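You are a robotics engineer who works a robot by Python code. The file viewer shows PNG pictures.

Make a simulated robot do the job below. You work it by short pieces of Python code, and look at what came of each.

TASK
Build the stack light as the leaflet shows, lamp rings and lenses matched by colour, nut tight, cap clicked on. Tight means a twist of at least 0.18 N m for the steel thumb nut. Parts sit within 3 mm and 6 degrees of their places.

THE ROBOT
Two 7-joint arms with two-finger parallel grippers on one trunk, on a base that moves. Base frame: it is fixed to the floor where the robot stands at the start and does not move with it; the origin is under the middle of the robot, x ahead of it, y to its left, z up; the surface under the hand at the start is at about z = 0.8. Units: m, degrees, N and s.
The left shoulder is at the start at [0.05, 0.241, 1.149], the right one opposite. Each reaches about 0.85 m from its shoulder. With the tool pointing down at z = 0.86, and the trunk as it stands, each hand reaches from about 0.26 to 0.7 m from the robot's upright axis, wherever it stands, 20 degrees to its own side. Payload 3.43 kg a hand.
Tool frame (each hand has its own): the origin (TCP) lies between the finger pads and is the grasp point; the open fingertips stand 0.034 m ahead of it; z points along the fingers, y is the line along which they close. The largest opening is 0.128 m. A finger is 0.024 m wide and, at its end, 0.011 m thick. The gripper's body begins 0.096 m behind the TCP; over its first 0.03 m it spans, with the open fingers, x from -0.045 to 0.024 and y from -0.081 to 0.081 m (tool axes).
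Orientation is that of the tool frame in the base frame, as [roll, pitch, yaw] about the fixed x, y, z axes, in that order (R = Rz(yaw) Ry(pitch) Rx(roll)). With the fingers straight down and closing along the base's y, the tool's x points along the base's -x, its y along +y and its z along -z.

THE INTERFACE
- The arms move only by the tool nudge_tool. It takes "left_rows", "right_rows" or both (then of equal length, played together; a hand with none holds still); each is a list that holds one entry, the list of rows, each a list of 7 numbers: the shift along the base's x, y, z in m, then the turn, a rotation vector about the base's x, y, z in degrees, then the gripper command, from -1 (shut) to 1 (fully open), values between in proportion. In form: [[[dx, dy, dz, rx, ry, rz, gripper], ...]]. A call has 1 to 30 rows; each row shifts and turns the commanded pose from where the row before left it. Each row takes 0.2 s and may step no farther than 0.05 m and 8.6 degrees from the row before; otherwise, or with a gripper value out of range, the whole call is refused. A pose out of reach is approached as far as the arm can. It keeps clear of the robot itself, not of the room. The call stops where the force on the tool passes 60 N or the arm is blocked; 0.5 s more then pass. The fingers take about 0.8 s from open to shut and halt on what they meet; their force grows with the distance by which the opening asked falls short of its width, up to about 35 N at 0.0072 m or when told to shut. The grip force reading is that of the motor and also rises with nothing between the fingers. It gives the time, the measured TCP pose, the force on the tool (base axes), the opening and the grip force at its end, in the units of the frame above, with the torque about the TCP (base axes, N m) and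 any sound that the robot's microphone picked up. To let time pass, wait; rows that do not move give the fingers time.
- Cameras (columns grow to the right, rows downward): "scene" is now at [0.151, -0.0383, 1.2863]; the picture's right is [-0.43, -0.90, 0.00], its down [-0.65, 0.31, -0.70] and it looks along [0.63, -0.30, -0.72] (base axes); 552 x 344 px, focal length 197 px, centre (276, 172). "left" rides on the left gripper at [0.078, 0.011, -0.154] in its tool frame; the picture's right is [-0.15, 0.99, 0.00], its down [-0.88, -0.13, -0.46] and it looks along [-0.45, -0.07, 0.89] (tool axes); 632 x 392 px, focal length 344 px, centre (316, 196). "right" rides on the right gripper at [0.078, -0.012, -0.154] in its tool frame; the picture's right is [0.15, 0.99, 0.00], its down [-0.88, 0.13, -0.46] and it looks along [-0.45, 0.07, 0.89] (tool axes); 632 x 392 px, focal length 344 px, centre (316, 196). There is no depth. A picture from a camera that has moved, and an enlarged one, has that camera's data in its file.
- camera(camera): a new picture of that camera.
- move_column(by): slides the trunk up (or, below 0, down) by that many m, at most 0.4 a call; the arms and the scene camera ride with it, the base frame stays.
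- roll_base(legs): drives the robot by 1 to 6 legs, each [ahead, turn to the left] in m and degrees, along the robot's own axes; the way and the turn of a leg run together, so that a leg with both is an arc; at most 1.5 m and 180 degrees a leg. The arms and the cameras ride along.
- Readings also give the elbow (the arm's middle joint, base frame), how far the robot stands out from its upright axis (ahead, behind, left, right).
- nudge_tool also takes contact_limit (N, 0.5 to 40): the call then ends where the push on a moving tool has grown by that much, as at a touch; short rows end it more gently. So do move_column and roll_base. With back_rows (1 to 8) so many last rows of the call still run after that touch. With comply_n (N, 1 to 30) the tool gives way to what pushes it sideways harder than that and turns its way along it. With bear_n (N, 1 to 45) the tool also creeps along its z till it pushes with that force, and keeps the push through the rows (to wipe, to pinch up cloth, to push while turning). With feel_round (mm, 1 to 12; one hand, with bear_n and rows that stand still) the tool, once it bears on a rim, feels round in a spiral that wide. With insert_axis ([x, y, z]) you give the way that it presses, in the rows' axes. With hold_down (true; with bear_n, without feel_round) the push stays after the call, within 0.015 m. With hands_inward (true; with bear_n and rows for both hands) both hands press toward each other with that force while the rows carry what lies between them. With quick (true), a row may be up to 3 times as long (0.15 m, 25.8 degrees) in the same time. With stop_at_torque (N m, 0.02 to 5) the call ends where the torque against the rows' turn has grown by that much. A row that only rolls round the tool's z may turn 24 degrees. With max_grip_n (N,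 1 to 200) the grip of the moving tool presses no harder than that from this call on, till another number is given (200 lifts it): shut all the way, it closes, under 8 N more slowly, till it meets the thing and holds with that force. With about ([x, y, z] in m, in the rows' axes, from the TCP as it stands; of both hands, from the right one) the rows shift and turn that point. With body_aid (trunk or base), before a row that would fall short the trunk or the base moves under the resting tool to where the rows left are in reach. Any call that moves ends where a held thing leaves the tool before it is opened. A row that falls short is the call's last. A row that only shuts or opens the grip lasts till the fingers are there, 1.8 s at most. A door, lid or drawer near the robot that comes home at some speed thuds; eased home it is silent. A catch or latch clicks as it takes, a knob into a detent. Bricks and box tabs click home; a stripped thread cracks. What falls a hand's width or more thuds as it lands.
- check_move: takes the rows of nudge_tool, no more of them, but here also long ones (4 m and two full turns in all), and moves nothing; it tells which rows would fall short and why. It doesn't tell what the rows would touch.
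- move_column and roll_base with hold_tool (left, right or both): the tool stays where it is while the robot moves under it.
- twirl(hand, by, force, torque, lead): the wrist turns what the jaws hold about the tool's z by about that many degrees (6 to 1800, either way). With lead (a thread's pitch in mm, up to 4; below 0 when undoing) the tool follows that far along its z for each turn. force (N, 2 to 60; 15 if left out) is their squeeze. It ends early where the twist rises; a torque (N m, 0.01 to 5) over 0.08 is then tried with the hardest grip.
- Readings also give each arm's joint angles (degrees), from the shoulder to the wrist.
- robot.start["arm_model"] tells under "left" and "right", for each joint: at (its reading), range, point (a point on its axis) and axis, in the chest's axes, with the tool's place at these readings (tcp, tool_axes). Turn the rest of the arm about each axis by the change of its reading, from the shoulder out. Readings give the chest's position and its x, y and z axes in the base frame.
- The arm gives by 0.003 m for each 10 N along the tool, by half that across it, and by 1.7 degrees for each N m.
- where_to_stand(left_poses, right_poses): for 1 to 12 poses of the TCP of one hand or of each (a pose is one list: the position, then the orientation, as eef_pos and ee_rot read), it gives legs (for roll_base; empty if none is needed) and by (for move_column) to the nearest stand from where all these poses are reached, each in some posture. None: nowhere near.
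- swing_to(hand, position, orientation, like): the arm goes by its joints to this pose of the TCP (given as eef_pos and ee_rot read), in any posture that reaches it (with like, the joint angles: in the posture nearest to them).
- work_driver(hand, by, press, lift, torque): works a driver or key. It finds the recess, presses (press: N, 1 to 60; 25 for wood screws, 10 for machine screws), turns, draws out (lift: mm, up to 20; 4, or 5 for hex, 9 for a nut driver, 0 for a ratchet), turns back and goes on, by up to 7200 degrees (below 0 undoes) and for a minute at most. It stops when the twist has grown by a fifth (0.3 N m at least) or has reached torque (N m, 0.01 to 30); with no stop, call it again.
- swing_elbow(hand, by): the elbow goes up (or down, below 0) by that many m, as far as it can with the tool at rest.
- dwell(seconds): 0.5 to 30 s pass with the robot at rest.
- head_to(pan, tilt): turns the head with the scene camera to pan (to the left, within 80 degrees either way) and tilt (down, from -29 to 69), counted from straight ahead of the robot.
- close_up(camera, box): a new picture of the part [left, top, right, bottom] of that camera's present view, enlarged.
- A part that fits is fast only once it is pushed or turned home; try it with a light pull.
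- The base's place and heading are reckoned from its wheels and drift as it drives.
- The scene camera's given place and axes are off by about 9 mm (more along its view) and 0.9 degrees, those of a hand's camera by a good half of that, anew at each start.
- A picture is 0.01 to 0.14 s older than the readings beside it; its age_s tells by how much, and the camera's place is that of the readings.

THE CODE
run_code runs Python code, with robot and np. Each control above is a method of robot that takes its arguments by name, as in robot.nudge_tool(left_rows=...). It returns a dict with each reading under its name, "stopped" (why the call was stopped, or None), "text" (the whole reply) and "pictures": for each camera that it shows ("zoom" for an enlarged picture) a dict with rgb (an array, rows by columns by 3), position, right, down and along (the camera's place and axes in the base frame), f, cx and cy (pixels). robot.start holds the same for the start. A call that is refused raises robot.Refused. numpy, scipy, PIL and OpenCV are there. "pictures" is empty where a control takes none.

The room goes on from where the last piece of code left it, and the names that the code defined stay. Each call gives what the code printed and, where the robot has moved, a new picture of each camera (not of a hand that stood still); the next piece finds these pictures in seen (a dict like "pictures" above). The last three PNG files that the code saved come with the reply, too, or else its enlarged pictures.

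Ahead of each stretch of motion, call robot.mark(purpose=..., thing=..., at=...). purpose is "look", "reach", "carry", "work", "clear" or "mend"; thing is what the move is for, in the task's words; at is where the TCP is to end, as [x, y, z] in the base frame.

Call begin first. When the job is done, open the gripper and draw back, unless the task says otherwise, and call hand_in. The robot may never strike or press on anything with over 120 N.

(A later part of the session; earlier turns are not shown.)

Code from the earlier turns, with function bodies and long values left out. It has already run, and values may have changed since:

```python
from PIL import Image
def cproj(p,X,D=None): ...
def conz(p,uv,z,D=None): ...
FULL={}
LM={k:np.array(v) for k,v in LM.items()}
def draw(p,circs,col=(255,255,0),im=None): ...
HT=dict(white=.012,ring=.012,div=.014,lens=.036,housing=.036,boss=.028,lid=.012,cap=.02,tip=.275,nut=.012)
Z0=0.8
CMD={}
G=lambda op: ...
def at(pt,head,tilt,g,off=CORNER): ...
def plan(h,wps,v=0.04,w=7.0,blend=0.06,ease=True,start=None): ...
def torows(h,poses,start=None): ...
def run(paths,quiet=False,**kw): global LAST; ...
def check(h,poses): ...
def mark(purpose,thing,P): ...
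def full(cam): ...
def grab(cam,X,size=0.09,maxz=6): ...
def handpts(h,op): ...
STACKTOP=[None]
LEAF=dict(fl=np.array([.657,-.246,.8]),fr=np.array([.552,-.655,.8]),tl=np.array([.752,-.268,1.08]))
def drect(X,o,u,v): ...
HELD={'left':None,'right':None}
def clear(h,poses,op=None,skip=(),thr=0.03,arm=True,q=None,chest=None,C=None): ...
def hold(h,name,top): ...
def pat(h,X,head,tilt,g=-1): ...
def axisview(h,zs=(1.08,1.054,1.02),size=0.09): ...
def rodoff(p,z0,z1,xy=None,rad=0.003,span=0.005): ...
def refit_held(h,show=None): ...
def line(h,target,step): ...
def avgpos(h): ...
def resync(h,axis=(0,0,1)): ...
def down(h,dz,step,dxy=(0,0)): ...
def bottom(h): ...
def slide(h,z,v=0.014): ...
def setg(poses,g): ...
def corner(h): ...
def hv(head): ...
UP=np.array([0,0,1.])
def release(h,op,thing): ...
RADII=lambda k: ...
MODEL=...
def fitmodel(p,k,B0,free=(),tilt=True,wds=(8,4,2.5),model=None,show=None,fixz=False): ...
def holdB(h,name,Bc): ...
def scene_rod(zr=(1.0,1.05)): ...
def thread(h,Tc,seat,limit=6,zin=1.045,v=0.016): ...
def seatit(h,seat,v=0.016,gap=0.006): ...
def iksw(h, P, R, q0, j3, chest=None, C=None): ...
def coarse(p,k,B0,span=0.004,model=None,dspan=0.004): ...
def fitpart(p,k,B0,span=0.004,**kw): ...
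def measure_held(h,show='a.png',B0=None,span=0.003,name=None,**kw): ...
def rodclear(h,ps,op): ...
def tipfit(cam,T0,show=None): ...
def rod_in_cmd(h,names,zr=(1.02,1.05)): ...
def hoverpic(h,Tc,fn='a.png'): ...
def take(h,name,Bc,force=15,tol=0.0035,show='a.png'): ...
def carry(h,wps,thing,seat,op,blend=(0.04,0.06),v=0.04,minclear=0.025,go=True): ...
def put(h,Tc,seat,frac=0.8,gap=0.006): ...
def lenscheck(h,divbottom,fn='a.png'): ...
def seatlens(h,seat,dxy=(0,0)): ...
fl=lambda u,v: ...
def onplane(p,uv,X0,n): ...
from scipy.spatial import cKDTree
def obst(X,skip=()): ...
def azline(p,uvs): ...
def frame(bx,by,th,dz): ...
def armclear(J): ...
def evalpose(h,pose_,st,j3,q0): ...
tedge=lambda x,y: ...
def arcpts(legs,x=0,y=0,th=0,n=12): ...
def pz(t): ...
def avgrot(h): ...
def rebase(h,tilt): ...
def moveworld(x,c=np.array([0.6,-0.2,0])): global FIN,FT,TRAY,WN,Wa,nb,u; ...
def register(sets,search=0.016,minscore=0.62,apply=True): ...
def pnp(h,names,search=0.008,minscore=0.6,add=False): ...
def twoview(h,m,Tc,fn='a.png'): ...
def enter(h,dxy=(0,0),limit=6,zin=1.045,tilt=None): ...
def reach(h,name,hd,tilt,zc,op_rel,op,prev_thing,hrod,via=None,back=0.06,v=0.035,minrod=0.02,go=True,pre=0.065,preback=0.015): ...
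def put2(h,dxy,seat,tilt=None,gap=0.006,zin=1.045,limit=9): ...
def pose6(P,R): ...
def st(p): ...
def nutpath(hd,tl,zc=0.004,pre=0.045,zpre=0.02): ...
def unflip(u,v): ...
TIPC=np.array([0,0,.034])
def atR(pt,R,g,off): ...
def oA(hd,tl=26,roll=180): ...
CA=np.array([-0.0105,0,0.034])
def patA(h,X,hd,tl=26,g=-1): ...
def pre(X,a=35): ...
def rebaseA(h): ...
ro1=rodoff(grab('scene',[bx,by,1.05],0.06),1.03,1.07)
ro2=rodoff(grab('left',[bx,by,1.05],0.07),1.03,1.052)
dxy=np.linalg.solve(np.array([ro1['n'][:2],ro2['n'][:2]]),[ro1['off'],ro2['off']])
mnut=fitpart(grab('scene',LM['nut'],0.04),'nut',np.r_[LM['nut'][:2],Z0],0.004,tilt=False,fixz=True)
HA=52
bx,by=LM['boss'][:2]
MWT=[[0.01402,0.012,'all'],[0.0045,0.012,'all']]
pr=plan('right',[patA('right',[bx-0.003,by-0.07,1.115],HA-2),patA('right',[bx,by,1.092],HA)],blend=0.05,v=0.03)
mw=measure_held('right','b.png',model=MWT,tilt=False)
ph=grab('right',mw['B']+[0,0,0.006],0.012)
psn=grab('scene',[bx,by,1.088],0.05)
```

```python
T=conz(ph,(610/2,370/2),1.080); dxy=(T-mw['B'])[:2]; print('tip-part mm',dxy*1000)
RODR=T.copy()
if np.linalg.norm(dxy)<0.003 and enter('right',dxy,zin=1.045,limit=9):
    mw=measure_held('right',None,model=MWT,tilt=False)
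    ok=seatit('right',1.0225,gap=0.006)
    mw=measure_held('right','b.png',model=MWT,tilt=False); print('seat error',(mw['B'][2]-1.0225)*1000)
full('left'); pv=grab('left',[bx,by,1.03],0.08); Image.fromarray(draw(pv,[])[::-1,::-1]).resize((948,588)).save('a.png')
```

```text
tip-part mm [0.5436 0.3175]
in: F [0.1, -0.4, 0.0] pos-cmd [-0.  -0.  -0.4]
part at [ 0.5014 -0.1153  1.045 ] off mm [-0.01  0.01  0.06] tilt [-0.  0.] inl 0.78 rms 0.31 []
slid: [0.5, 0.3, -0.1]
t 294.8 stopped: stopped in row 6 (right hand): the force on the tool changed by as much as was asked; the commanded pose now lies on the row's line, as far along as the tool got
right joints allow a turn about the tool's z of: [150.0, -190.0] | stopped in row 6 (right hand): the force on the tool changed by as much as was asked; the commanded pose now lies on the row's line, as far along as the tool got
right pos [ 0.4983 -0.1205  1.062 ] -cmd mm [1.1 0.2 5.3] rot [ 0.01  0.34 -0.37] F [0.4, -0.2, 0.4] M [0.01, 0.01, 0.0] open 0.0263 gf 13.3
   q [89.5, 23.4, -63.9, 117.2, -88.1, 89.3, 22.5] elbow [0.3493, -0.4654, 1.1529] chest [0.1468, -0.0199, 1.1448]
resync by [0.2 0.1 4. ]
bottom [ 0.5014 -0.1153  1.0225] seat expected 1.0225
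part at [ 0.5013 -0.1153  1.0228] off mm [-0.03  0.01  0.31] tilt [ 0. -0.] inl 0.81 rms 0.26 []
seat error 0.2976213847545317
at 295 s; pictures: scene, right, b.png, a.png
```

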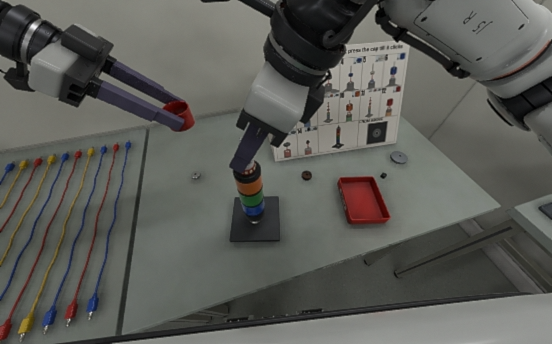

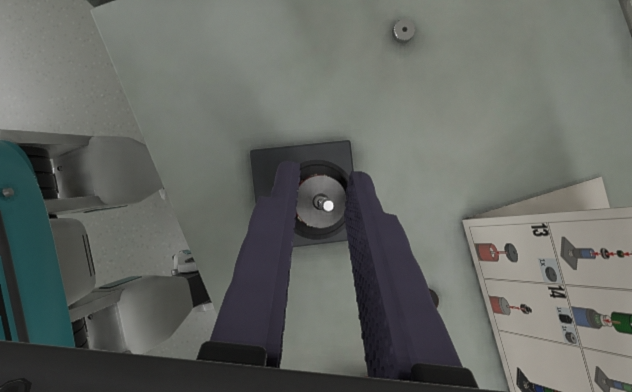

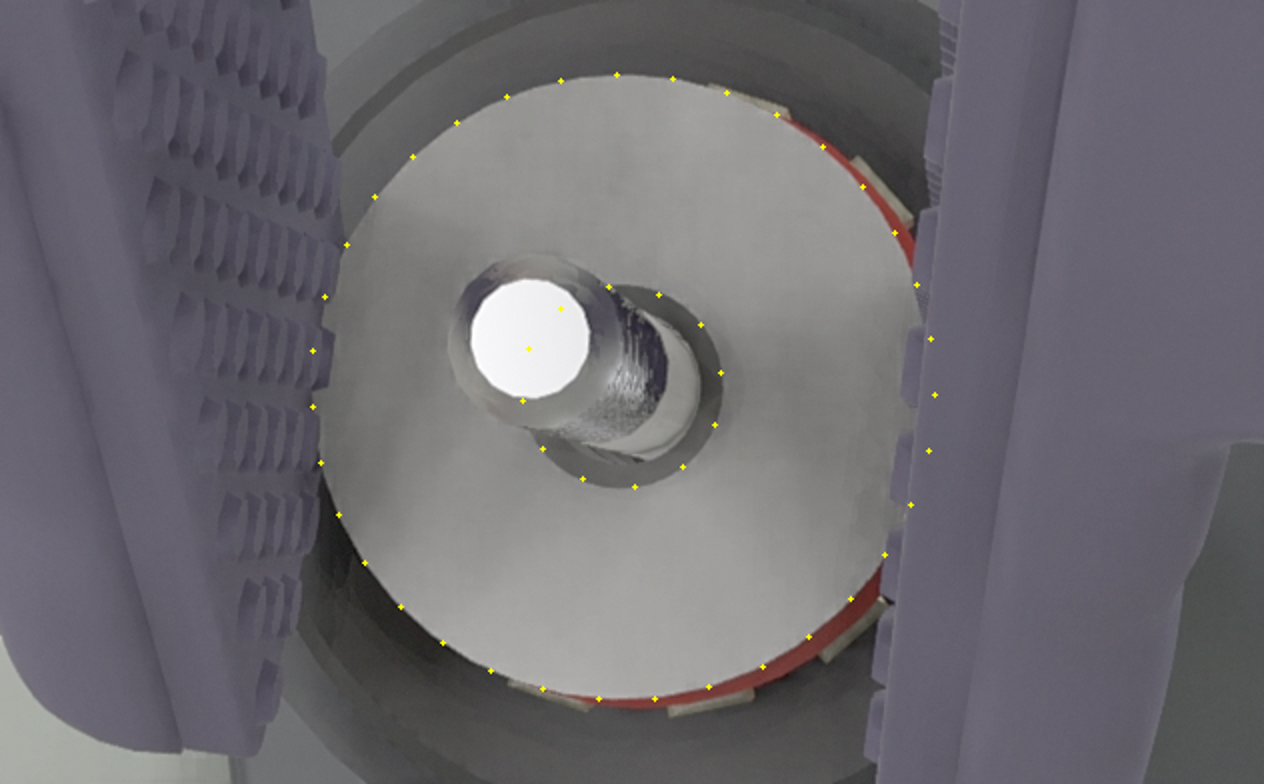

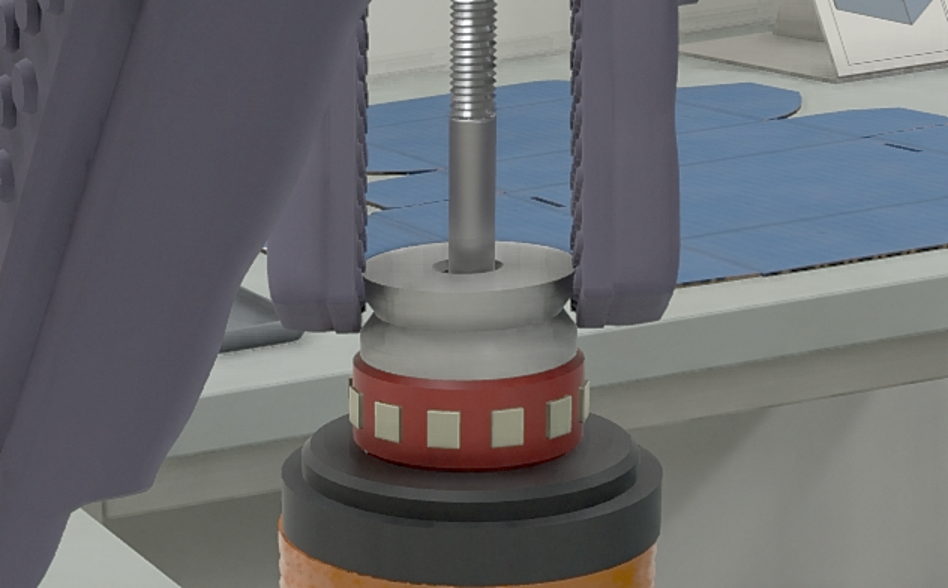

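```python
STACKTOP[0]=1.0345
def padA(h): return CMD[h]['P']+CMD[h]['R']@CA
c=padA('right'); L=LM['lid']; HL=-15
sv=HELD['right']; HELD['right']=None
wr=[atR(c-hv(HA)*0.075+UP*0.012,oA(HA),-1,CA),atR([0.465,-0.40,0.99],oA(15),-1,CA),atR(np.r_[L[:2],Z0+0.08]+[-0.008,0.01,0],oA(HL),-1,CA),atR(np.r_[L[:2],Z0+0.016],oA(HL),-1,CA)]
pr=plan('right',wr,blend=[0.03,0.08,0.04],v=0.035); pr=setg(pr[:6],G(0.05))+setg(pr[6:],G(0.075))
clear('right',pr,thr=0.05)
HELD['right']=sv
b=bottom('left'); HLF=-107
wl=[pat('left',[0.585,-0.072,1.125],HLF+2,45),pat('left',[bx,by,1.128],HLF,45),pat('left',[bx,by,1.018],HLF,45)]
pl=plan('left',wl,blend=[0.05,0.025],v=0.025); cl=CMD['left']; pl=[(cl['P'],cl['R'],-1)]*3+pl
clear('left',pl,op=0.05,thr=0.03)
n=max(len(pl),len(pr)); pl2=pl+[pl[-1]]*(n-len(pl)); pr2=pr+[pr[-1]]*(n-len(pr))
def handgap(pl2,pr2,opl=0.05,opr=0.05): return [round(float(cKDTree(handpts('left',opl)@a[1].T+a[0]).query(handpts('right',opr)@b_[1].T+b_[0])[0].min()),3) for a,b_ in zip(pl2,pr2)]
print(handgap(pl2,pr2))
print(robot.check_move(left_rows=[torows('left',pl2)],right_rows=[torows('right',pr2)])['text'])
for P,R,g in pl: print((P+R@HELD['left']['off']).round(4))
```

```text
19 rows; near: {'table': (0.015, 18), 'rod': (0.022, 0), 'leaflet': (0.048, 18), 'stack': (0.0, 0), 'lid': (0.013, 18)}
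   ik err 0.0002 q end [  57.   75.  -66.   99. -108.   59.   21.] min [  57.   26.  -66.   99. -108.   59.   19.] max [ 89.  78. -54. 130. -81.  91.  22.] elbow [ 0.094 -0.57   1.098]
18 rows; near: {'rod': (0.022, 17), 'stack': (-0.0, 17), 'part-rod': (0.022, 17), 'part-stack': (-0.0, 17)}
   ik err 0.0002 q end [ 80.  52. -61. 125. 108. -67. -15.] min [ 77.  47. -61.  97. 108. -84. -43.] max [ 93.  57. -54. 125. 120. -67. -10.] elbow [0.547 0.34  1.118]
[0.124, 0.151, 0.185, 0.21, 0.22, 0.234, 0.252, 0.263, 0.269, 0.276, 0.286, 0.296, 0.307, 0.328, 0.352, 0.372, 0.381, 0.384, 0.387]
every row is in reach
[ 0.6565 -0.0364  1.0203]
[ 0.6565 -0.0364  1.0203]
[ 0.6565 -0.0364  1.0203]
[ 0.6511 -0.0391  1.0282]
[ 0.6403 -0.0445  1.044 ]
[ 0.6269 -0.0512  1.0637]
[ 0.6134 -0.0579  1.0834]
[ 0.5985 -0.0653  1.1018]
[ 0.5804 -0.0745  1.1159]
[ 0.5596 -0.0852  1.1242]
[ 0.5377 -0.0965  1.1267]
[ 0.5156 -0.108   1.1266]
[ 0.5014 -0.1154  1.11  ]
[ 0.5009 -0.1156  1.0852]
[ 0.5009 -0.1156  1.0605]
[ 0.5009 -0.1156  1.0392]
[ 0.5009 -0.1156  1.0251]
[ 0.5009 -0.1156  1.018 ]
at 295 s; pictures: scene
```

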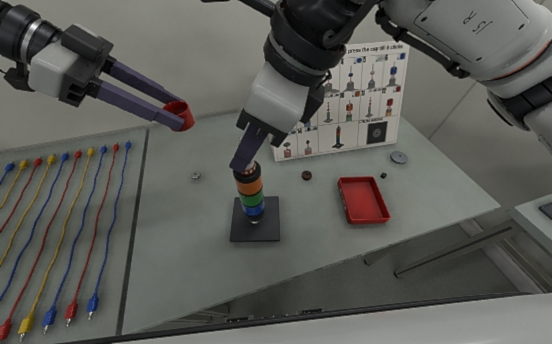

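```python
release('right',0.05,'white spacer')
mark('carry','red lens',pl[-1][0]-UP*0.0125); r=run({'left':pl,'right':pr})
m,md=lenscheck('left',0.9935); print('div-lens mm',((md['B']-m['B'])*1000).round(2))
MLT=[[0.025,0.012,'all'],[0.0033,0.016,'all']]
mlid=measure_held('right','b.png',np.r_[L[:2],Z0],name='lid',model=MLT,tilt=False,span=0.005); print('pad-lid',((padA('right')-mlid['B'])*1000).round(1))
```

```text
t 295.3 stopped: None
left_mean force: [-0.08, 0.07, -0.35] | right_mean force: [-0.05, 0.05, 0.16] | right joints allow a turn about the tool's z of: [150.0, -190.0]
right pos [ 0.4983 -0.1205  1.062 ] -cmd mm [1.1 0.2 1.4] rot [ 0.01  0.34 -0.37] F [0.5, -0.7, 0.8] M [0.02, 0.01, 0.0] open 0.0503 gf 0.0
   q [89.5, 23.4, -63.9, 117.2, -88.1, 89.3, 22.5] elbow [0.3493, -0.4654, 1.1529] chest [0.1468, -0.0199, 1.1448]
t 299.5 stopped: None
left joints allow a turn about the tool's z of: [160.0, -190.0] | right joints allow a turn about the tool's z of: [150.0, -190.0]
left pos [ 0.5055 -0.0987  1.0606] -cmd mm [-0.4  0.7  0.4] rot [-0.05  0.16 -0.24] F [-0.4, -0.8, 0.2] M [-0.03, -0.03, -0.02] open 0.0495 gf 9.6
   q [79.3, 52.3, -60.4, 124.9, 108.4, -67.3, -15.1] elbow [0.5472, 0.3416, 1.1155] chest [0.1468, -0.02, 1.1444]
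right pos [ 0.4922 -0.6008  0.8491] -cmd mm [-0.4  0.5 -1.7] rot [ 0.4   0.1  -0.13] F [0.1, 0.2, 0.1] M [-0.02, -0.03, 0.02] open 0.0751 gf 0.1
   q [57.7, 74.7, -66.3, 98.7, -107.7, 59.2, 20.6] elbow [0.0927, -0.5709, 1.0985] chest [0.1468, -0.02, 1.1444]
part at [ 0.5011 -0.1152  1.0182] off mm [0.21 0.45 0.19] tilt [-0.01  0.06] inl 0.93 rms 0.26 []
divider seen at [ 0.5009 -0.1159  0.9945] off nominal [ 0.05 -0.25  0.98] inl 0.79
rod side -0.3 [ 0.9422 -0.3351  0.    ] 0.46
readings [ 0.1  0.6 -0.4] lens-nominal axis [ 0.21  0.45 24.69]
div-lens mm [ -0.15  -0.7  -23.71]
part at [ 0.4977 -0.6041  0.8006] off mm [-0.22 -1.37  0.98] tilt [ 0. -0.] inl 0.77 rms 0.24 []
pad-lid [ 0.2  1.4 15. ]
at 300 s; pictures: scene, right, left, a.png, b.png
```

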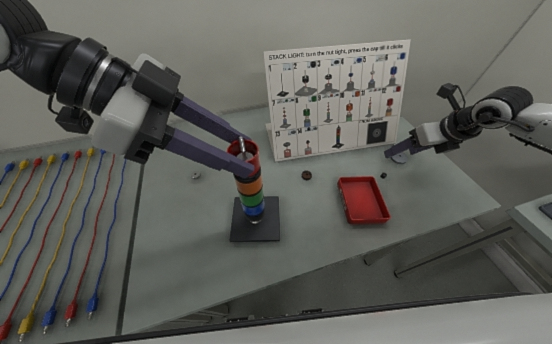

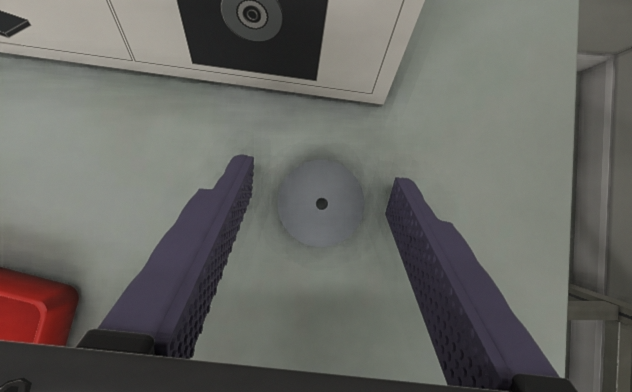

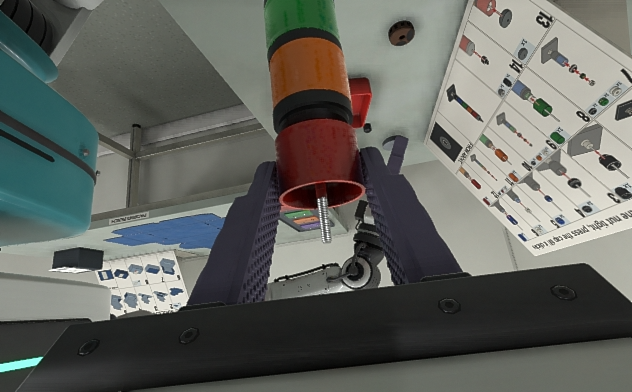

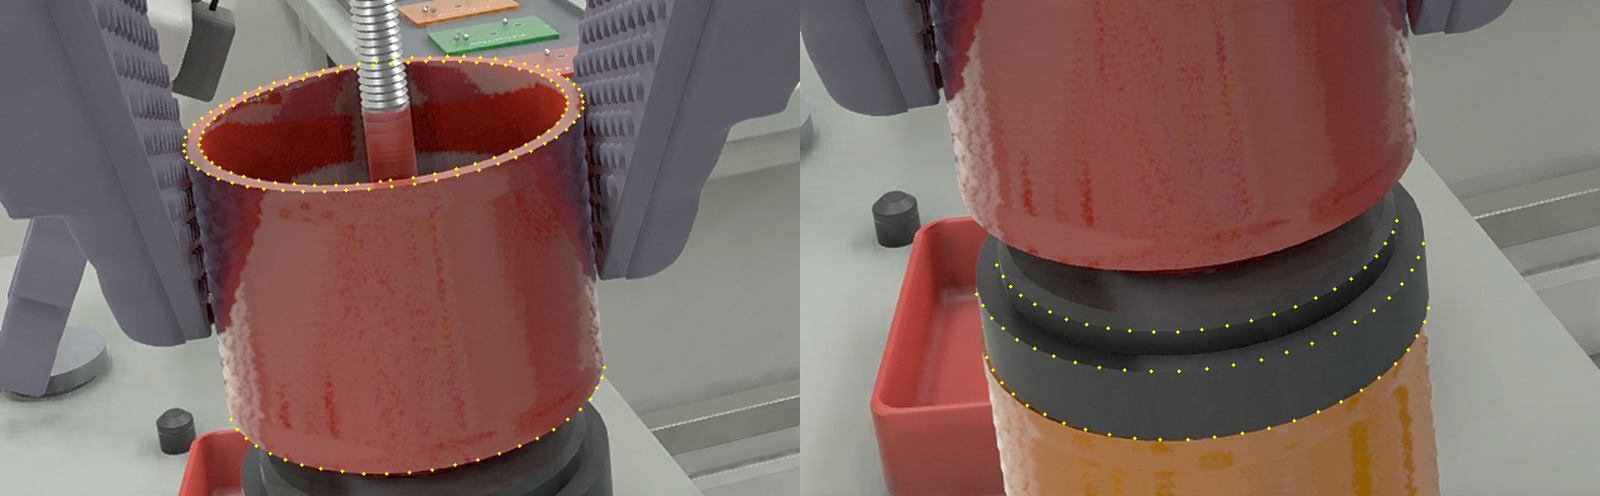

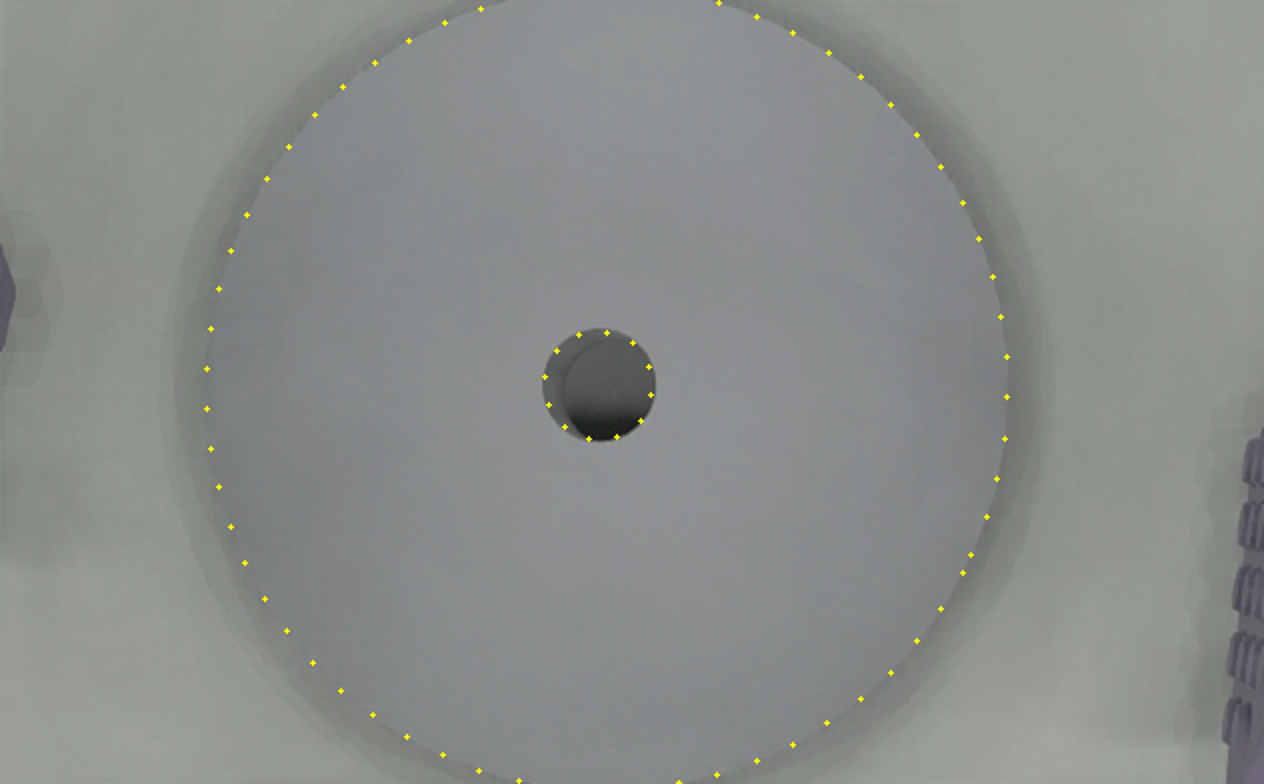

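```python
MLT=[[0.025,0.012,'all'],[0.0035,0.016,'all']]; MODEL['lid'][1][0]=0.0035
c=CMD['left']; b=bottom('left'); P1=c['P']+np.r_[(md['B']-m['B'])[:2]*0.6,0]
zs=[b[2]-0.004]+list(np.arange(b[2]-0.007,1.0055-0.004,-0.002))
pl=[(P1+[0,0,z-b[2]],c['R'],c['g']) for z in zs]
pr=plan('right',[atR(mlid['B']+UP*0.0056,oA(HL),G(0.075),CA)],v=0.0035,ease=False); print(len(pl),len(pr))
r=run({'left':pl,'right':pr},contact_limit=4)
if r['stopped']: resync('left')
m=measure_held('left',None); print('seat error mm',round((m['B'][2]-1.0055)*1000,2))
p=grab('left',bottom('left')+[0,0,.005],0.085); Image.fromarray(draw(p,[])[::-1,::-1]).resize((948,588)).save('a.png')
def measure_top(h,k,B0,model,size,show=None,**kw):
    full(h); p=grab(h,np.array(B0)+[0,0,HT[k]],size); m=fitpart(p,k,np.array(B0),0.003,show=show,model=model,tilt=False,**kw); m['p']=p
    print(k,'at',m['B'],'off',((m['B']-B0)*1000).round(2),'inl',m['inl']); return m
mlid=measure_top('right','lid',mlid['B'],MLT,0.06,'b.png'); print('pad-lid',((padA('right')-mlid['B'])*1000).round(1))
```

```text
6 3
t 301.6 stopped: stopped in row 6 (left hand): the force on the tool changed by as much as was asked; the commanded pose now lies on the row's line, as far along as the tool got
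left joints allow a turn about the tool's z of: [160.0, -190.0] | right joints allow a turn about the tool's z of: [150.0, -190.0] | stopped in row 6 (left hand): the force on the tool changed by as much as was asked; the commanded pose now lies on the row's line, as far along as the tool got
left pos [ 0.5058 -0.0986  1.0477] -cmd mm [-0.   1.2  2.5] rot [-0.05  0.16 -0.24] F [0.3, 0.2, 1.0] M [0.05, -0.01, 0.01] open 0.0495 gf 9.5
   q [77.8, 52.5, -61.1, 125.5, 106.8, -66.3, -15.5] elbow [0.5446, 0.3414, 1.1109] chest [0.1468, -0.0199, 1.1444]
right pos [ 0.4909 -0.6029  0.8417] -cmd mm [-1.5 -0.2  0.3] rot [ 0.4   0.1  -0.13] F [0.2, 0.5, -0.7] M [-0.02, -0.01, 0.0] open 0.0751 gf 0.0
   q [56.8, 74.4, -66.6, 97.8, -108.0, 58.0, 20.3] elbow [0.0969, -0.5703, 1.0952] chest [0.1468, -0.0199, 1.1444]
resync by [0.1 0.2 2.1]
part at [ 0.5009 -0.1157  1.0052] off mm [-0.05 -0.11 -0.04] tilt [-0.05  0.07] inl 0.94 rms 0.24 []
seat error mm -0.26
lid at [ 0.4979 -0.6031  0.7997] off [ 0.21  0.99 -0.91] inl 0.95
pad-lid [-0.2 -1.   6.5]
at 302 s; pictures: scene, right, left, a.png, b.png
```

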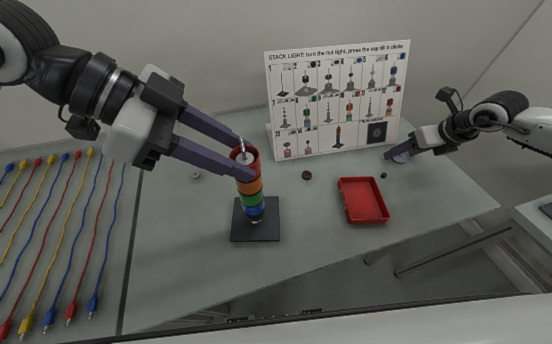

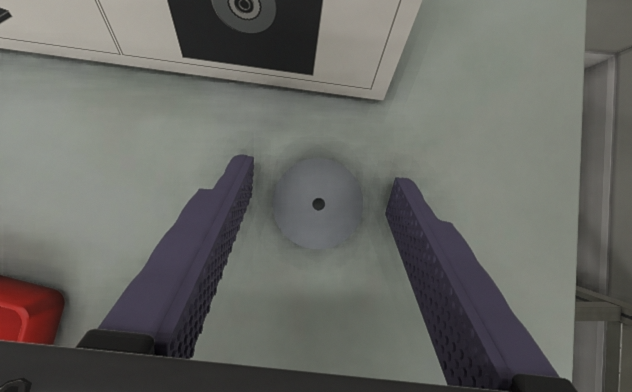

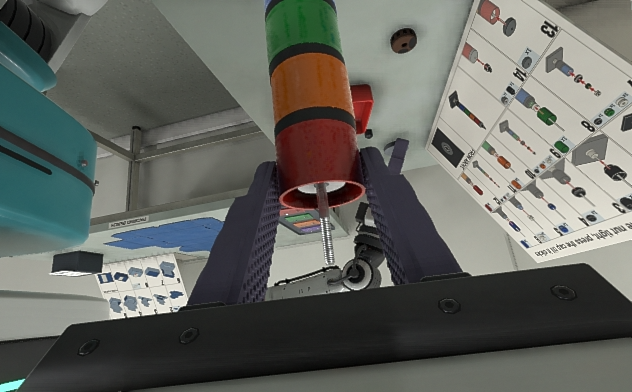

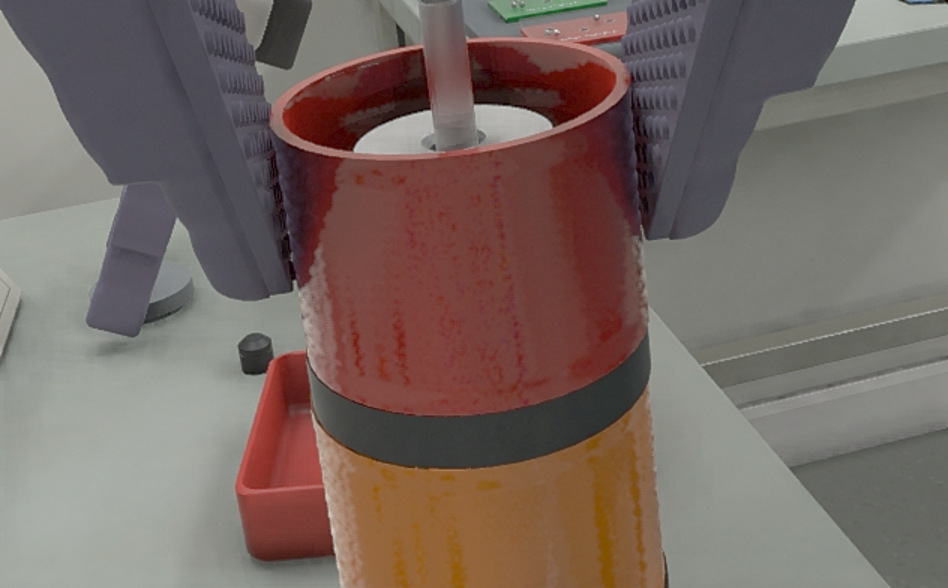

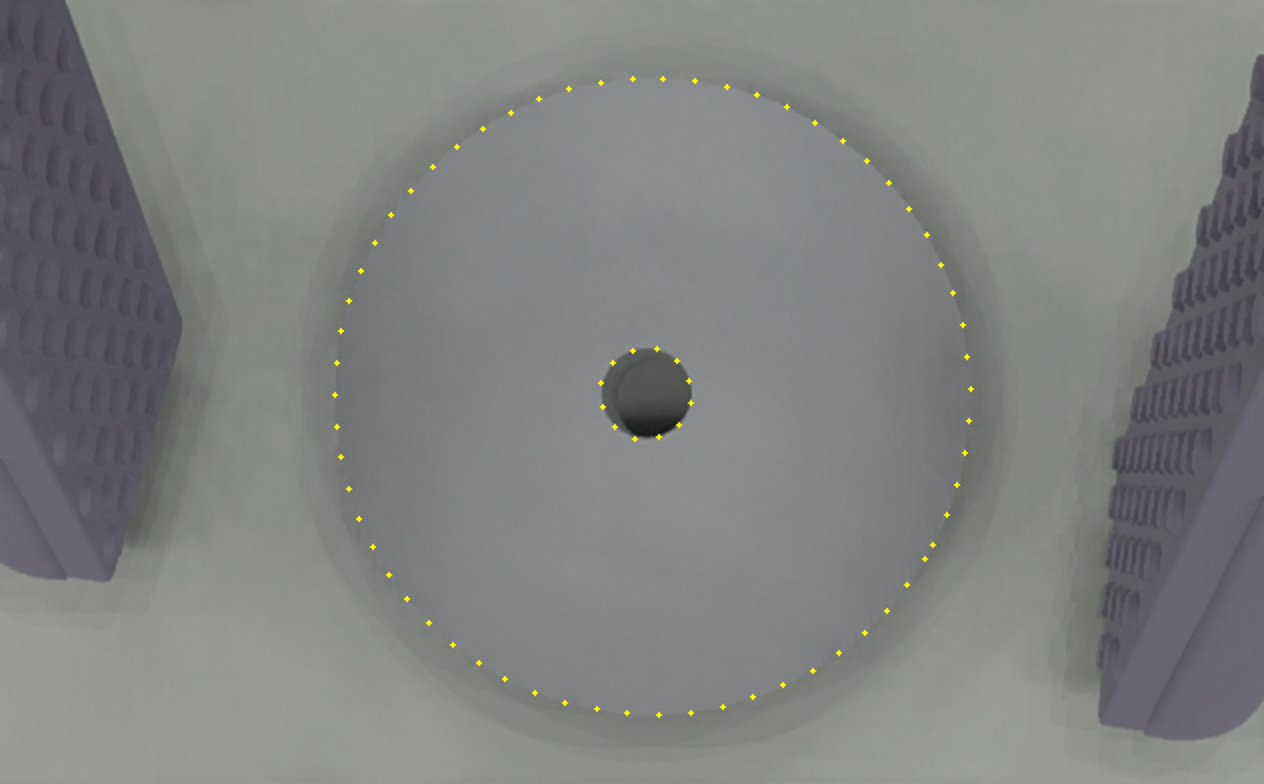

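```python
STACKTOP[0]=1.0415
cl,cr=CMD['left'],CMD['right']; Pr=cr['P']+np.r_[(mlid['B']-padA('right'))[:2]*0.5,-0.001]
mark('reach','lid',Pr)
r=run({'left':[(cl['P'],cl['R'],G(0.068))]*2,'right':[(Pr,cr['R'],cr['g']),(Pr,cr['R'],-1)]},max_grip_n=15)
HELD['left']=None
mlid=measure_top('right','lid',mlid['B'],MLT,0.06,'b.png'); holdB('right','lid',mlid['B']); print('pad-lid',((padA('right')-mlid['B'])*1000).round(1))
br=bottom('right'); RX,RY=RODR[:2]
wr=[patA('right',br+UP*0.08+[-0.005,0.005,0],HL+3),patA('right',[0.47,-0.40,1.02],18),patA('right',[RX-0.005,RY-0.09,1.115],HA-4),patA('right',[RX,RY,1.092],HA)]
pr=plan('right',wr,blend=[0.04,0.08,0.05],v=0.035); clear('right',pr,op=0.05,thr=0.05)
c=corner('left'); N=np.array([0.6992,-0.0040,Z0]); HN=-85
wl=[at(c-hv(HLF)*0.07+UP*0.005,HLF,45,-1),at(N+UP*0.09+[-0.01,0,0],HN,4,-1,off=TIPC),at(N+UP*0.020,HN,0,-1,off=TIPC)]
pl=plan('left',wl,blend=[0.03,0.05],v=0.03); pl=setg(pl[:7],G(0.068))+setg(pl[7:],G(0.045)); clear('left',pl,thr=0.05)
n=max(len(pl),len(pr)); pl2=pl+[pl[-1]]*(n-len(pl)); pr2=pr+[pr[-1]]*(n-len(pr)); print(handgap(pl2,pr2))
print(robot.check_move(left_rows=[torows('left',pl2)],right_rows=[torows('right',pr2)])['text'])
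for P,R,g in pr[-7:]: print((P+R@HELD['right']['off']).round(4))
```

```text
t 303.8 stopped: None
left joints allow a turn about the tool's z of: [160.0, -190.0] | right joints allow a turn about the tool's z of: [150.0, -190.0]
left pos [ 0.5059 -0.0986  1.0477] -cmd mm [0.1 1.2 0.4] rot [-0.05  0.16 -0.24] F [0.2, 0.5, -0.1] M [0.01, 0.0, -0.01] open 0.0683 gf 0.1
   q [77.7, 52.5, -61.1, 125.5, 106.8, -66.3, -15.5] elbow [0.5446, 0.3414, 1.1109] chest [0.1468, -0.0199, 1.1444]
right pos [ 0.4921 -0.6023  0.8399] -cmd mm [-0.4 -0.1 -0.5] rot [ 0.4   0.1  -0.13] F [-0.1, -0.5, -0.6] M [-0.02, 0.0, 0.0] open 0.0478 gf 12.2
   q [56.7, 74.3, -66.6, 97.9, -108.2, 57.9, 20.5] elbow [0.0928, -0.5723, 1.0978] chest [0.1468, -0.0199, 1.1444]
lid at [ 0.4977 -0.6034  0.7999] off [-0.2  -0.32  0.14] inl 0.91
pad-lid [ 0.1 -0.2  5.4]
20 rows; near: {'table': (0.019, 0), 'rod': (0.026, 18), 'part-rod': (0.019, 17), 'part-leaflet': (0.042, 0), 'part-foot': (0.045, 0)}
   ik err 0.0001 q end [ 98.  20. -59. 109. -80.  95.  21.] min [  58.   20.  -66.   99. -108.   60.   14.] max [ 98.  78. -52. 121. -76.  99.  21.] elbow [ 0.355 -0.449  1.194]
14 rows; near: {'table': (0.02, 13), 'rod': (0.031, 0), 'stack': (0.009, 0), 'nut': (0.01, 13)}
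   ik err 0.0001 q end [ 78.  38. -82.  88.  81. -90. -16.] min [ 75.  38. -82.  88.  81. -93. -25.] max [ 82.  63. -57. 126. 115. -67. -15.] elbow [0.572 0.269 1.094]
[0.396, 0.417, 0.438, 0.438, 0.429, 0.422, 0.416, 0.4, 0.382, 0.355, 0.328, 0.302, 0.279, 0.255, 0.233, 0.208, 0.179, 0.157, 0.143, 0.136]
every row is in reach
[ 0.4874 -0.2723  1.0822]
[ 0.4916 -0.241   1.0972]
[ 0.4953 -0.2076  1.1063]
[ 0.4981 -0.173   1.1061]
[ 0.4998 -0.1441  1.0994]
[ 0.5008 -0.1249  1.0945]
[ 0.5014 -0.1153  1.092 ]
at 304 s; pictures: scene, right, left, b.png
```

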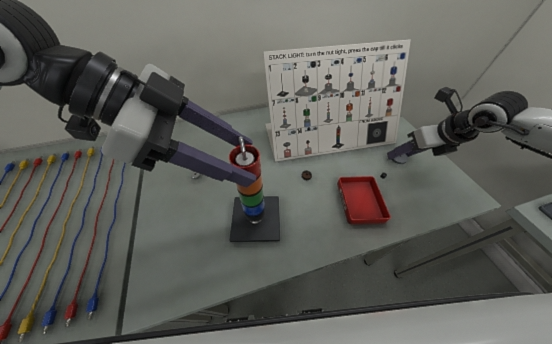

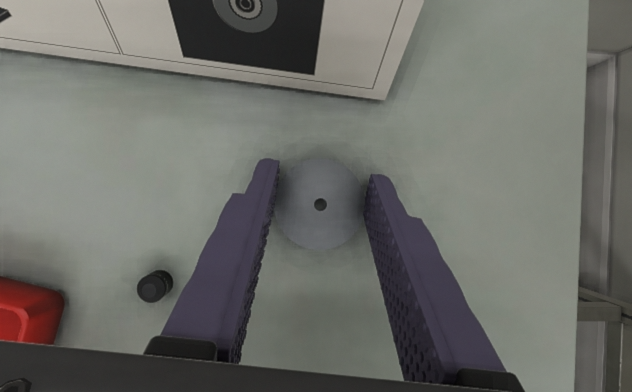

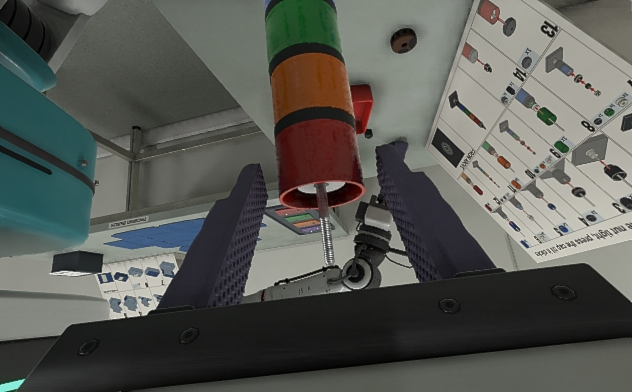

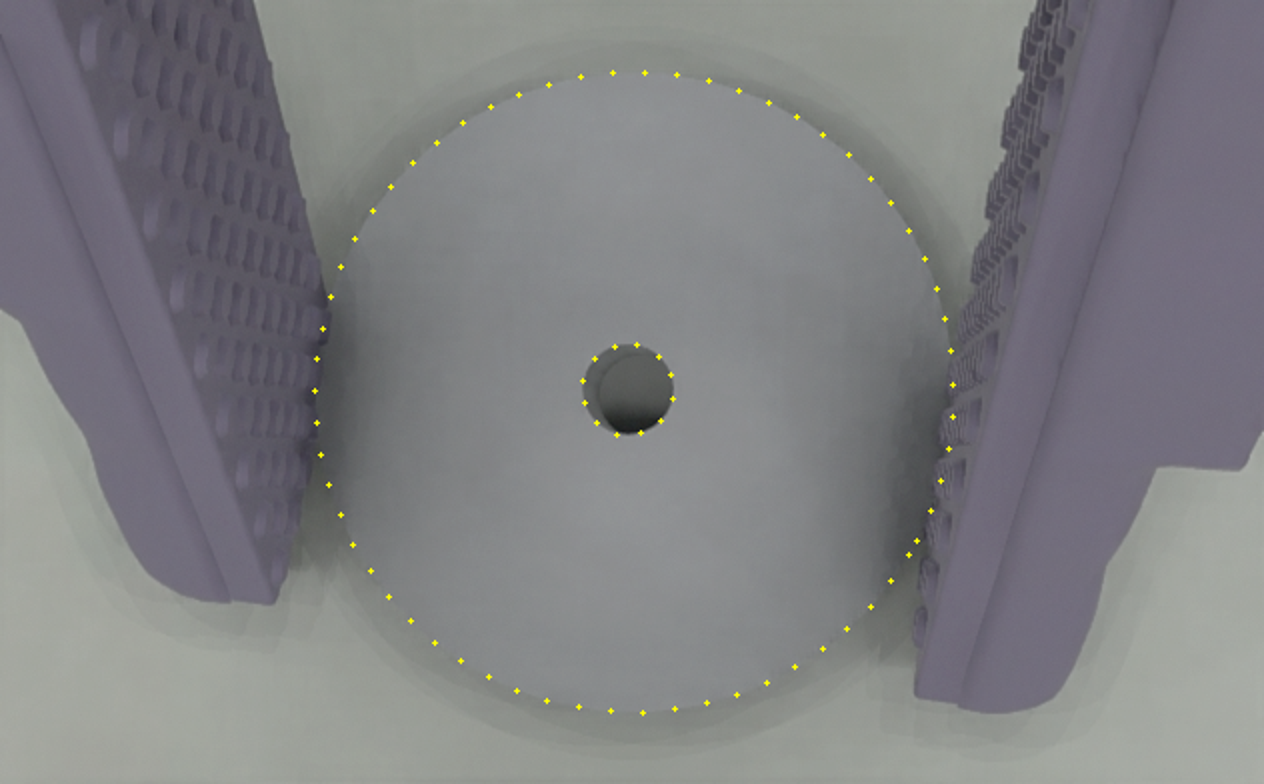

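```python
mark('carry','lid',pr[-1][0]+[0,0,1.0375-1.092]); r=run({'left':pl,'right':pr})
mlid=measure_top('right','lid',bottom('right'),MLT,0.06,'b.png'); holdB('right','lid',mlid['B'])
ph=grab('right',mlid['B']+[0,0,0.006],0.012); Image.fromarray(np.clip((ph['rgb']/255.)**0.55*255,0,255).astype(np.uint8)).resize((1264,784)).save('a.png')
mn=measure_held('left','c.png',N,name='nut',span=0.005); print('tips-nut',((CMD['left']['P']+CMD['left']['R']@TIPC-mn['B'])*1000).round(1))
print(cproj(ph,np.r_[RODR[:2],1.08])*2)
```

```text
t 308.2 stopped: None
left joints allow a turn about the tool's z of: [150.0, -190.0] | right joints allow a turn about the tool's z of: [150.0, -190.0]
left pos [ 0.699  -0.0022  0.8553] -cmd mm [-0.2  1.8  1.7] rot [-0.01  0.1  -0.3 ] F [0.0, 0.5, 0.1] M [-0.04, 0.03, -0.02] open 0.0454 gf 0.1
   q [77.8, 38.4, -82.0, 88.0, 80.6, -89.9, -16.3] elbow [0.5728, 0.2695, 1.0955] chest [0.1469, -0.0199, 1.1445]
right pos [ 0.4985 -0.1194  1.1322] -cmd mm [ 0.3  0.2 -0.3] rot [ 0.16  0.68 -0.29] F [0.0, -0.2, 0.1] M [0.0, -0.02, 0.03] open 0.0478 gf 12.3
   q [97.5, 20.0, -58.6, 109.2, -80.1, 95.0, 21.8] elbow [0.3592, -0.4475, 1.1945] chest [0.1469, -0.0199, 1.1445]
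lid at [ 0.5013 -0.1152  1.0919] off [-0.03  0.04 -0.12] inl 0.93
part at [ 0.7027 -0.0054  0.8004] off mm [ 3.47 -1.44  0.79] tilt [ 1.86 -1.23] inl 0.48 rms 0.84 []
tips-nut [-3.5  1.4 19.2]
[606.5381 378.5256]
at 308 s; pictures: scene, right, left, b.png, a.png, c.png
```

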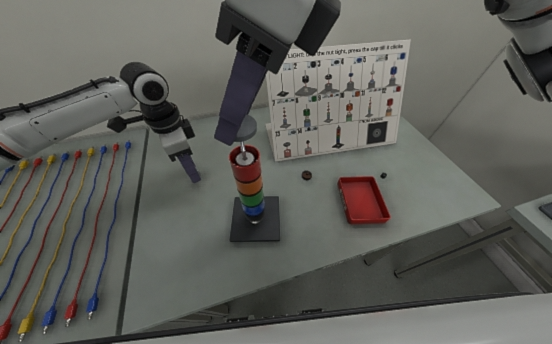

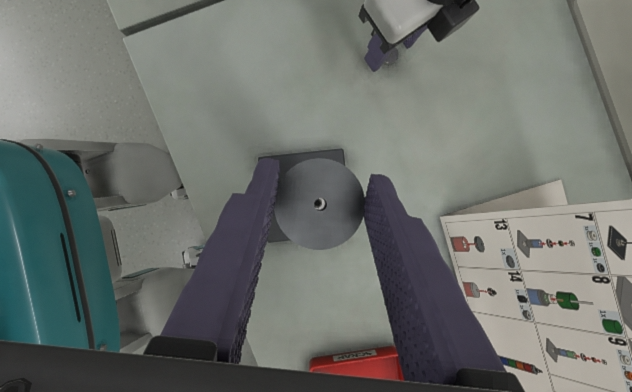

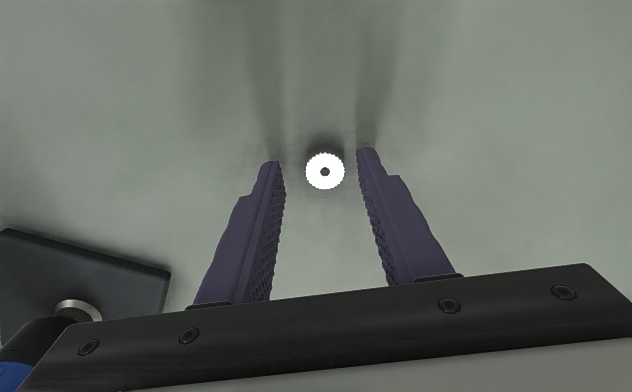

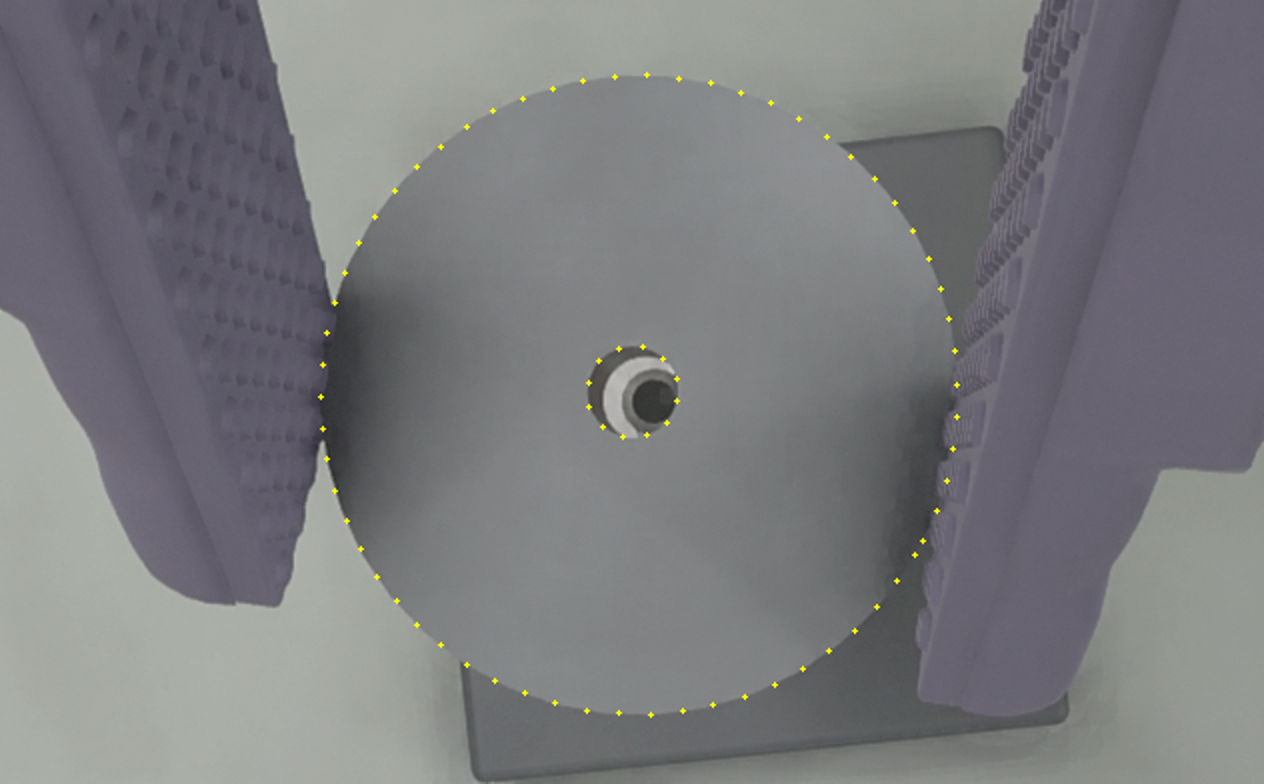

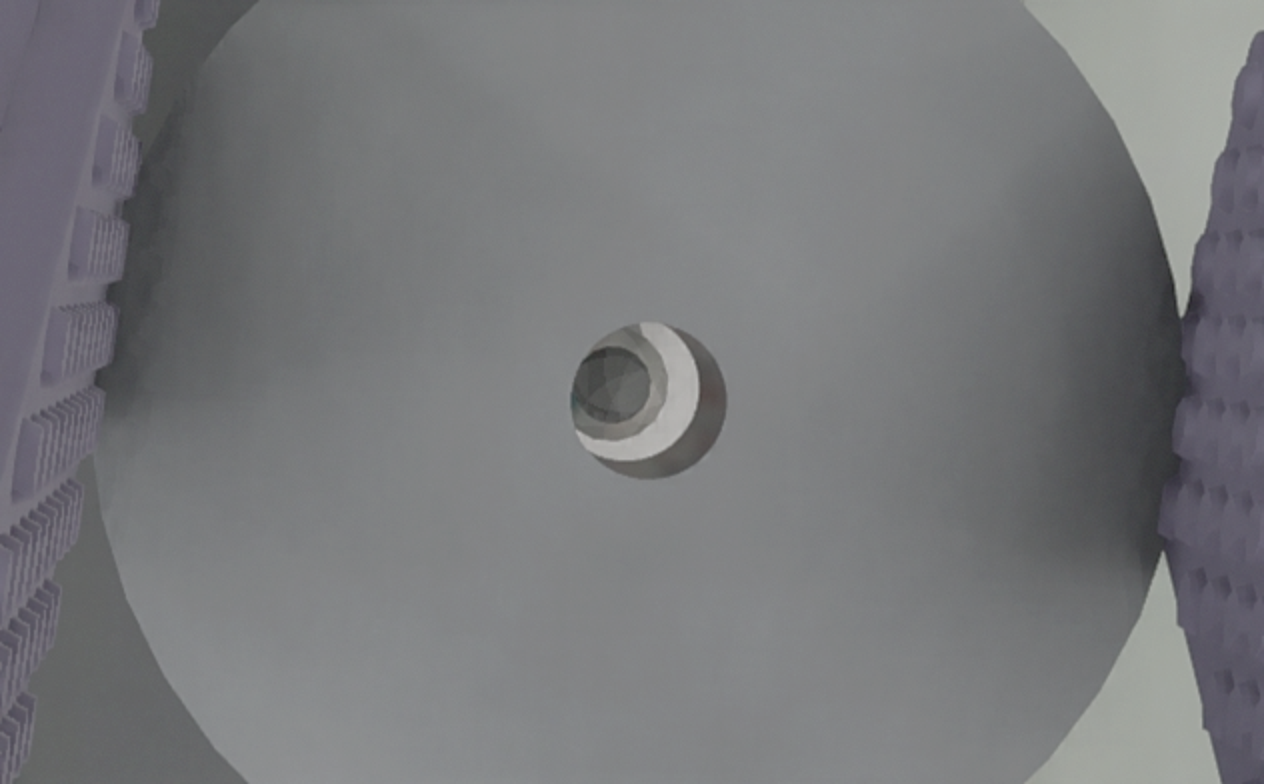

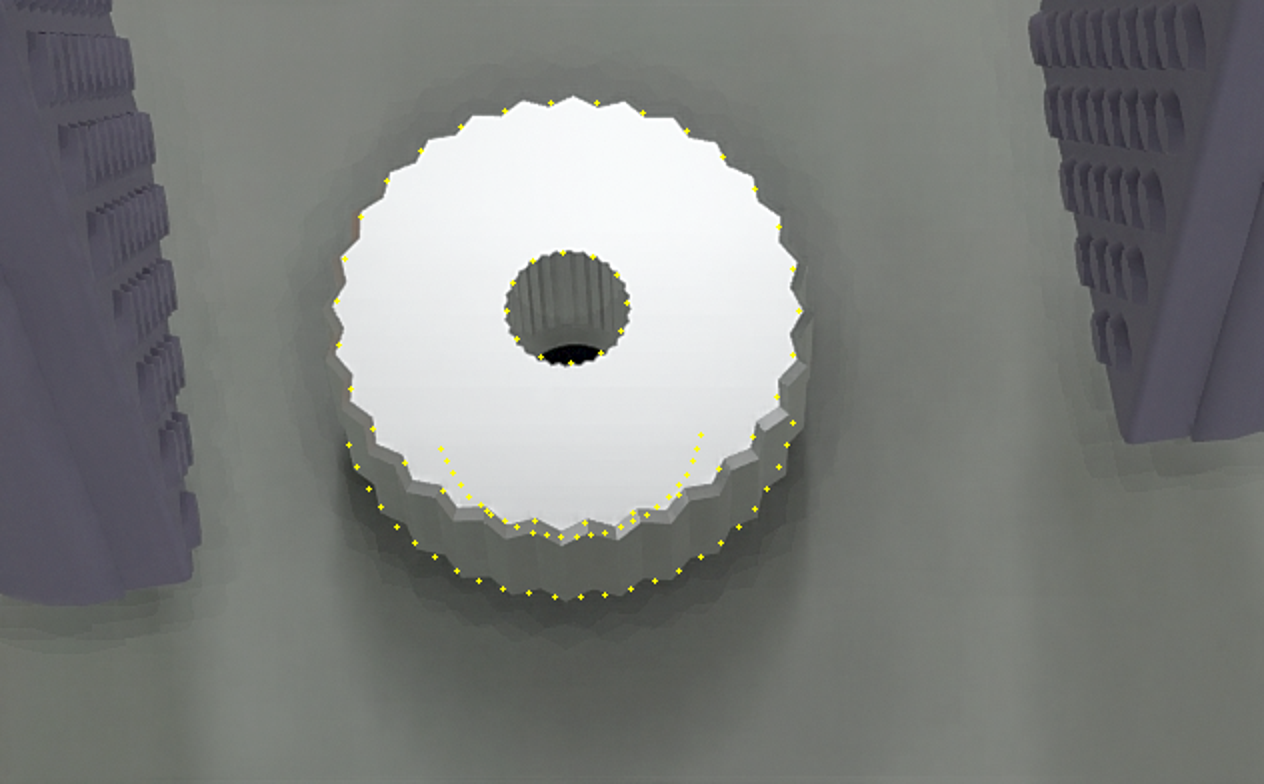

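```python
T=conz(ph,(611/2,385/2),1.080); dxy=(T-mlid['B'])[:2]; print('tip-part mm',dxy*1000)
MNT=[[0.0121,0.0141,'all'],[0.00317,0.0141,'all'],[0.0126,0.0043,'near']]
mn=fitmodel(mn['p'],'nut',mn['B'],model=MNT,tilt=False,wds=(4,3)); print('nut',mn['B'],mn['inl'])
mn0=fitmodel(FULL['left'] and grab('left',mn['B']+UP*0.007,0.035),'nut',np.r_[mn['B'][:2],Z0],model=MNT,tilt=False,fixz=True,wds=(8,4,3)); print('nut fixz',mn0['B'],mn0['inl'])
NB=mn0['B'].copy()
cr=CMD['right']; b=bottom('right'); P1=cr['P']+np.r_[dxy,0]
zs=[b[2]-0.002,b[2]-0.0045,b[2]-0.0075]+list(np.arange(b[2]-0.0115,1.0445,-0.0045))+list(np.arange(1.0425,1.033,-0.002))
pr=[(P1+[0,0,z-b[2]],cr['R'],cr['g']) for z in zs]
pl=plan('left',[at(NB+UP*0.003,HN,0,G(0.045),off=TIPC)],v=0.0035,ease=False); print(len(pl),len(pr))
r=run({'left':pl,'right':pr},contact_limit=6)
if r['stopped']: resync('right')
print(bottom('right'))
mlid=measure_top('right','lid',bottom('right'),MLT,0.06,'b.png'); print('seat error',(mlid['B'][2]-1.0375)*1000)
full('scene'); psn=grab('scene',[bx,by,1.045],0.07); Image.fromarray(draw(psn,[])).resize((1104,688)).save('a.png')
```

```text
tip-part mm [ 0.0589 -0.439 ]
nut [ 0.7024 -0.0061  0.8   ] 0.48
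nut fixz [ 0.7024 -0.0062  0.7996] 0.46
5 16
t 312.3 stopped: stopped in row 16 (right hand): the force on the tool changed by as much as was asked; the commanded pose now lies on the row's line, as far along as the tool got
left joints allow a turn about the tool's z of: [150.0, -190.0] | right joints allow a turn about the tool's z of: [150.0, -190.0] | stopped in row 16 (right hand): the force on the tool changed by as much as was asked; the commanded pose now lies on the row's line, as far along as the tool got
left pos [ 0.7016 -0.0056  0.8357] -cmd mm [-0.8  0.6 -0.9] rot [-0.01  0.1  -0.3 ] F [-0.7, 1.2, -0.3] M [-0.03, -0.01, 0.0] open 0.0454 gf 0.0
   q [76.3, 37.4, -82.6, 86.0, 79.3, -88.2, -17.1] elbow [0.5761, 0.2649, 1.0839] chest [0.1468, -0.0199, 1.1444]
right pos [ 0.4978 -0.1204  1.0776] -cmd mm [-0.4 -0.4  2.4] rot [ 0.14  0.34 -0.42] F [-0.1, -0.6, 1.5] M [0.02, -0.02, -0.01] open 0.0478 gf 12.7
   q [91.3, 22.6, -62.4, 115.5, -86.1, 90.6, 22.5] elbow [0.3505, -0.4609, 1.1575] chest [0.1468, -0.0199, 1.1444]
resync by [-0.5  0.3  2.1]
[ 0.5014 -0.1157  1.0366]
lid at [ 0.5014 -0.1157  1.0367] off [-0.    0.    0.11] inl 0.89
seat error -0.7762093330481168
at 312 s; pictures: scene, right, left, b.png, a.png
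```

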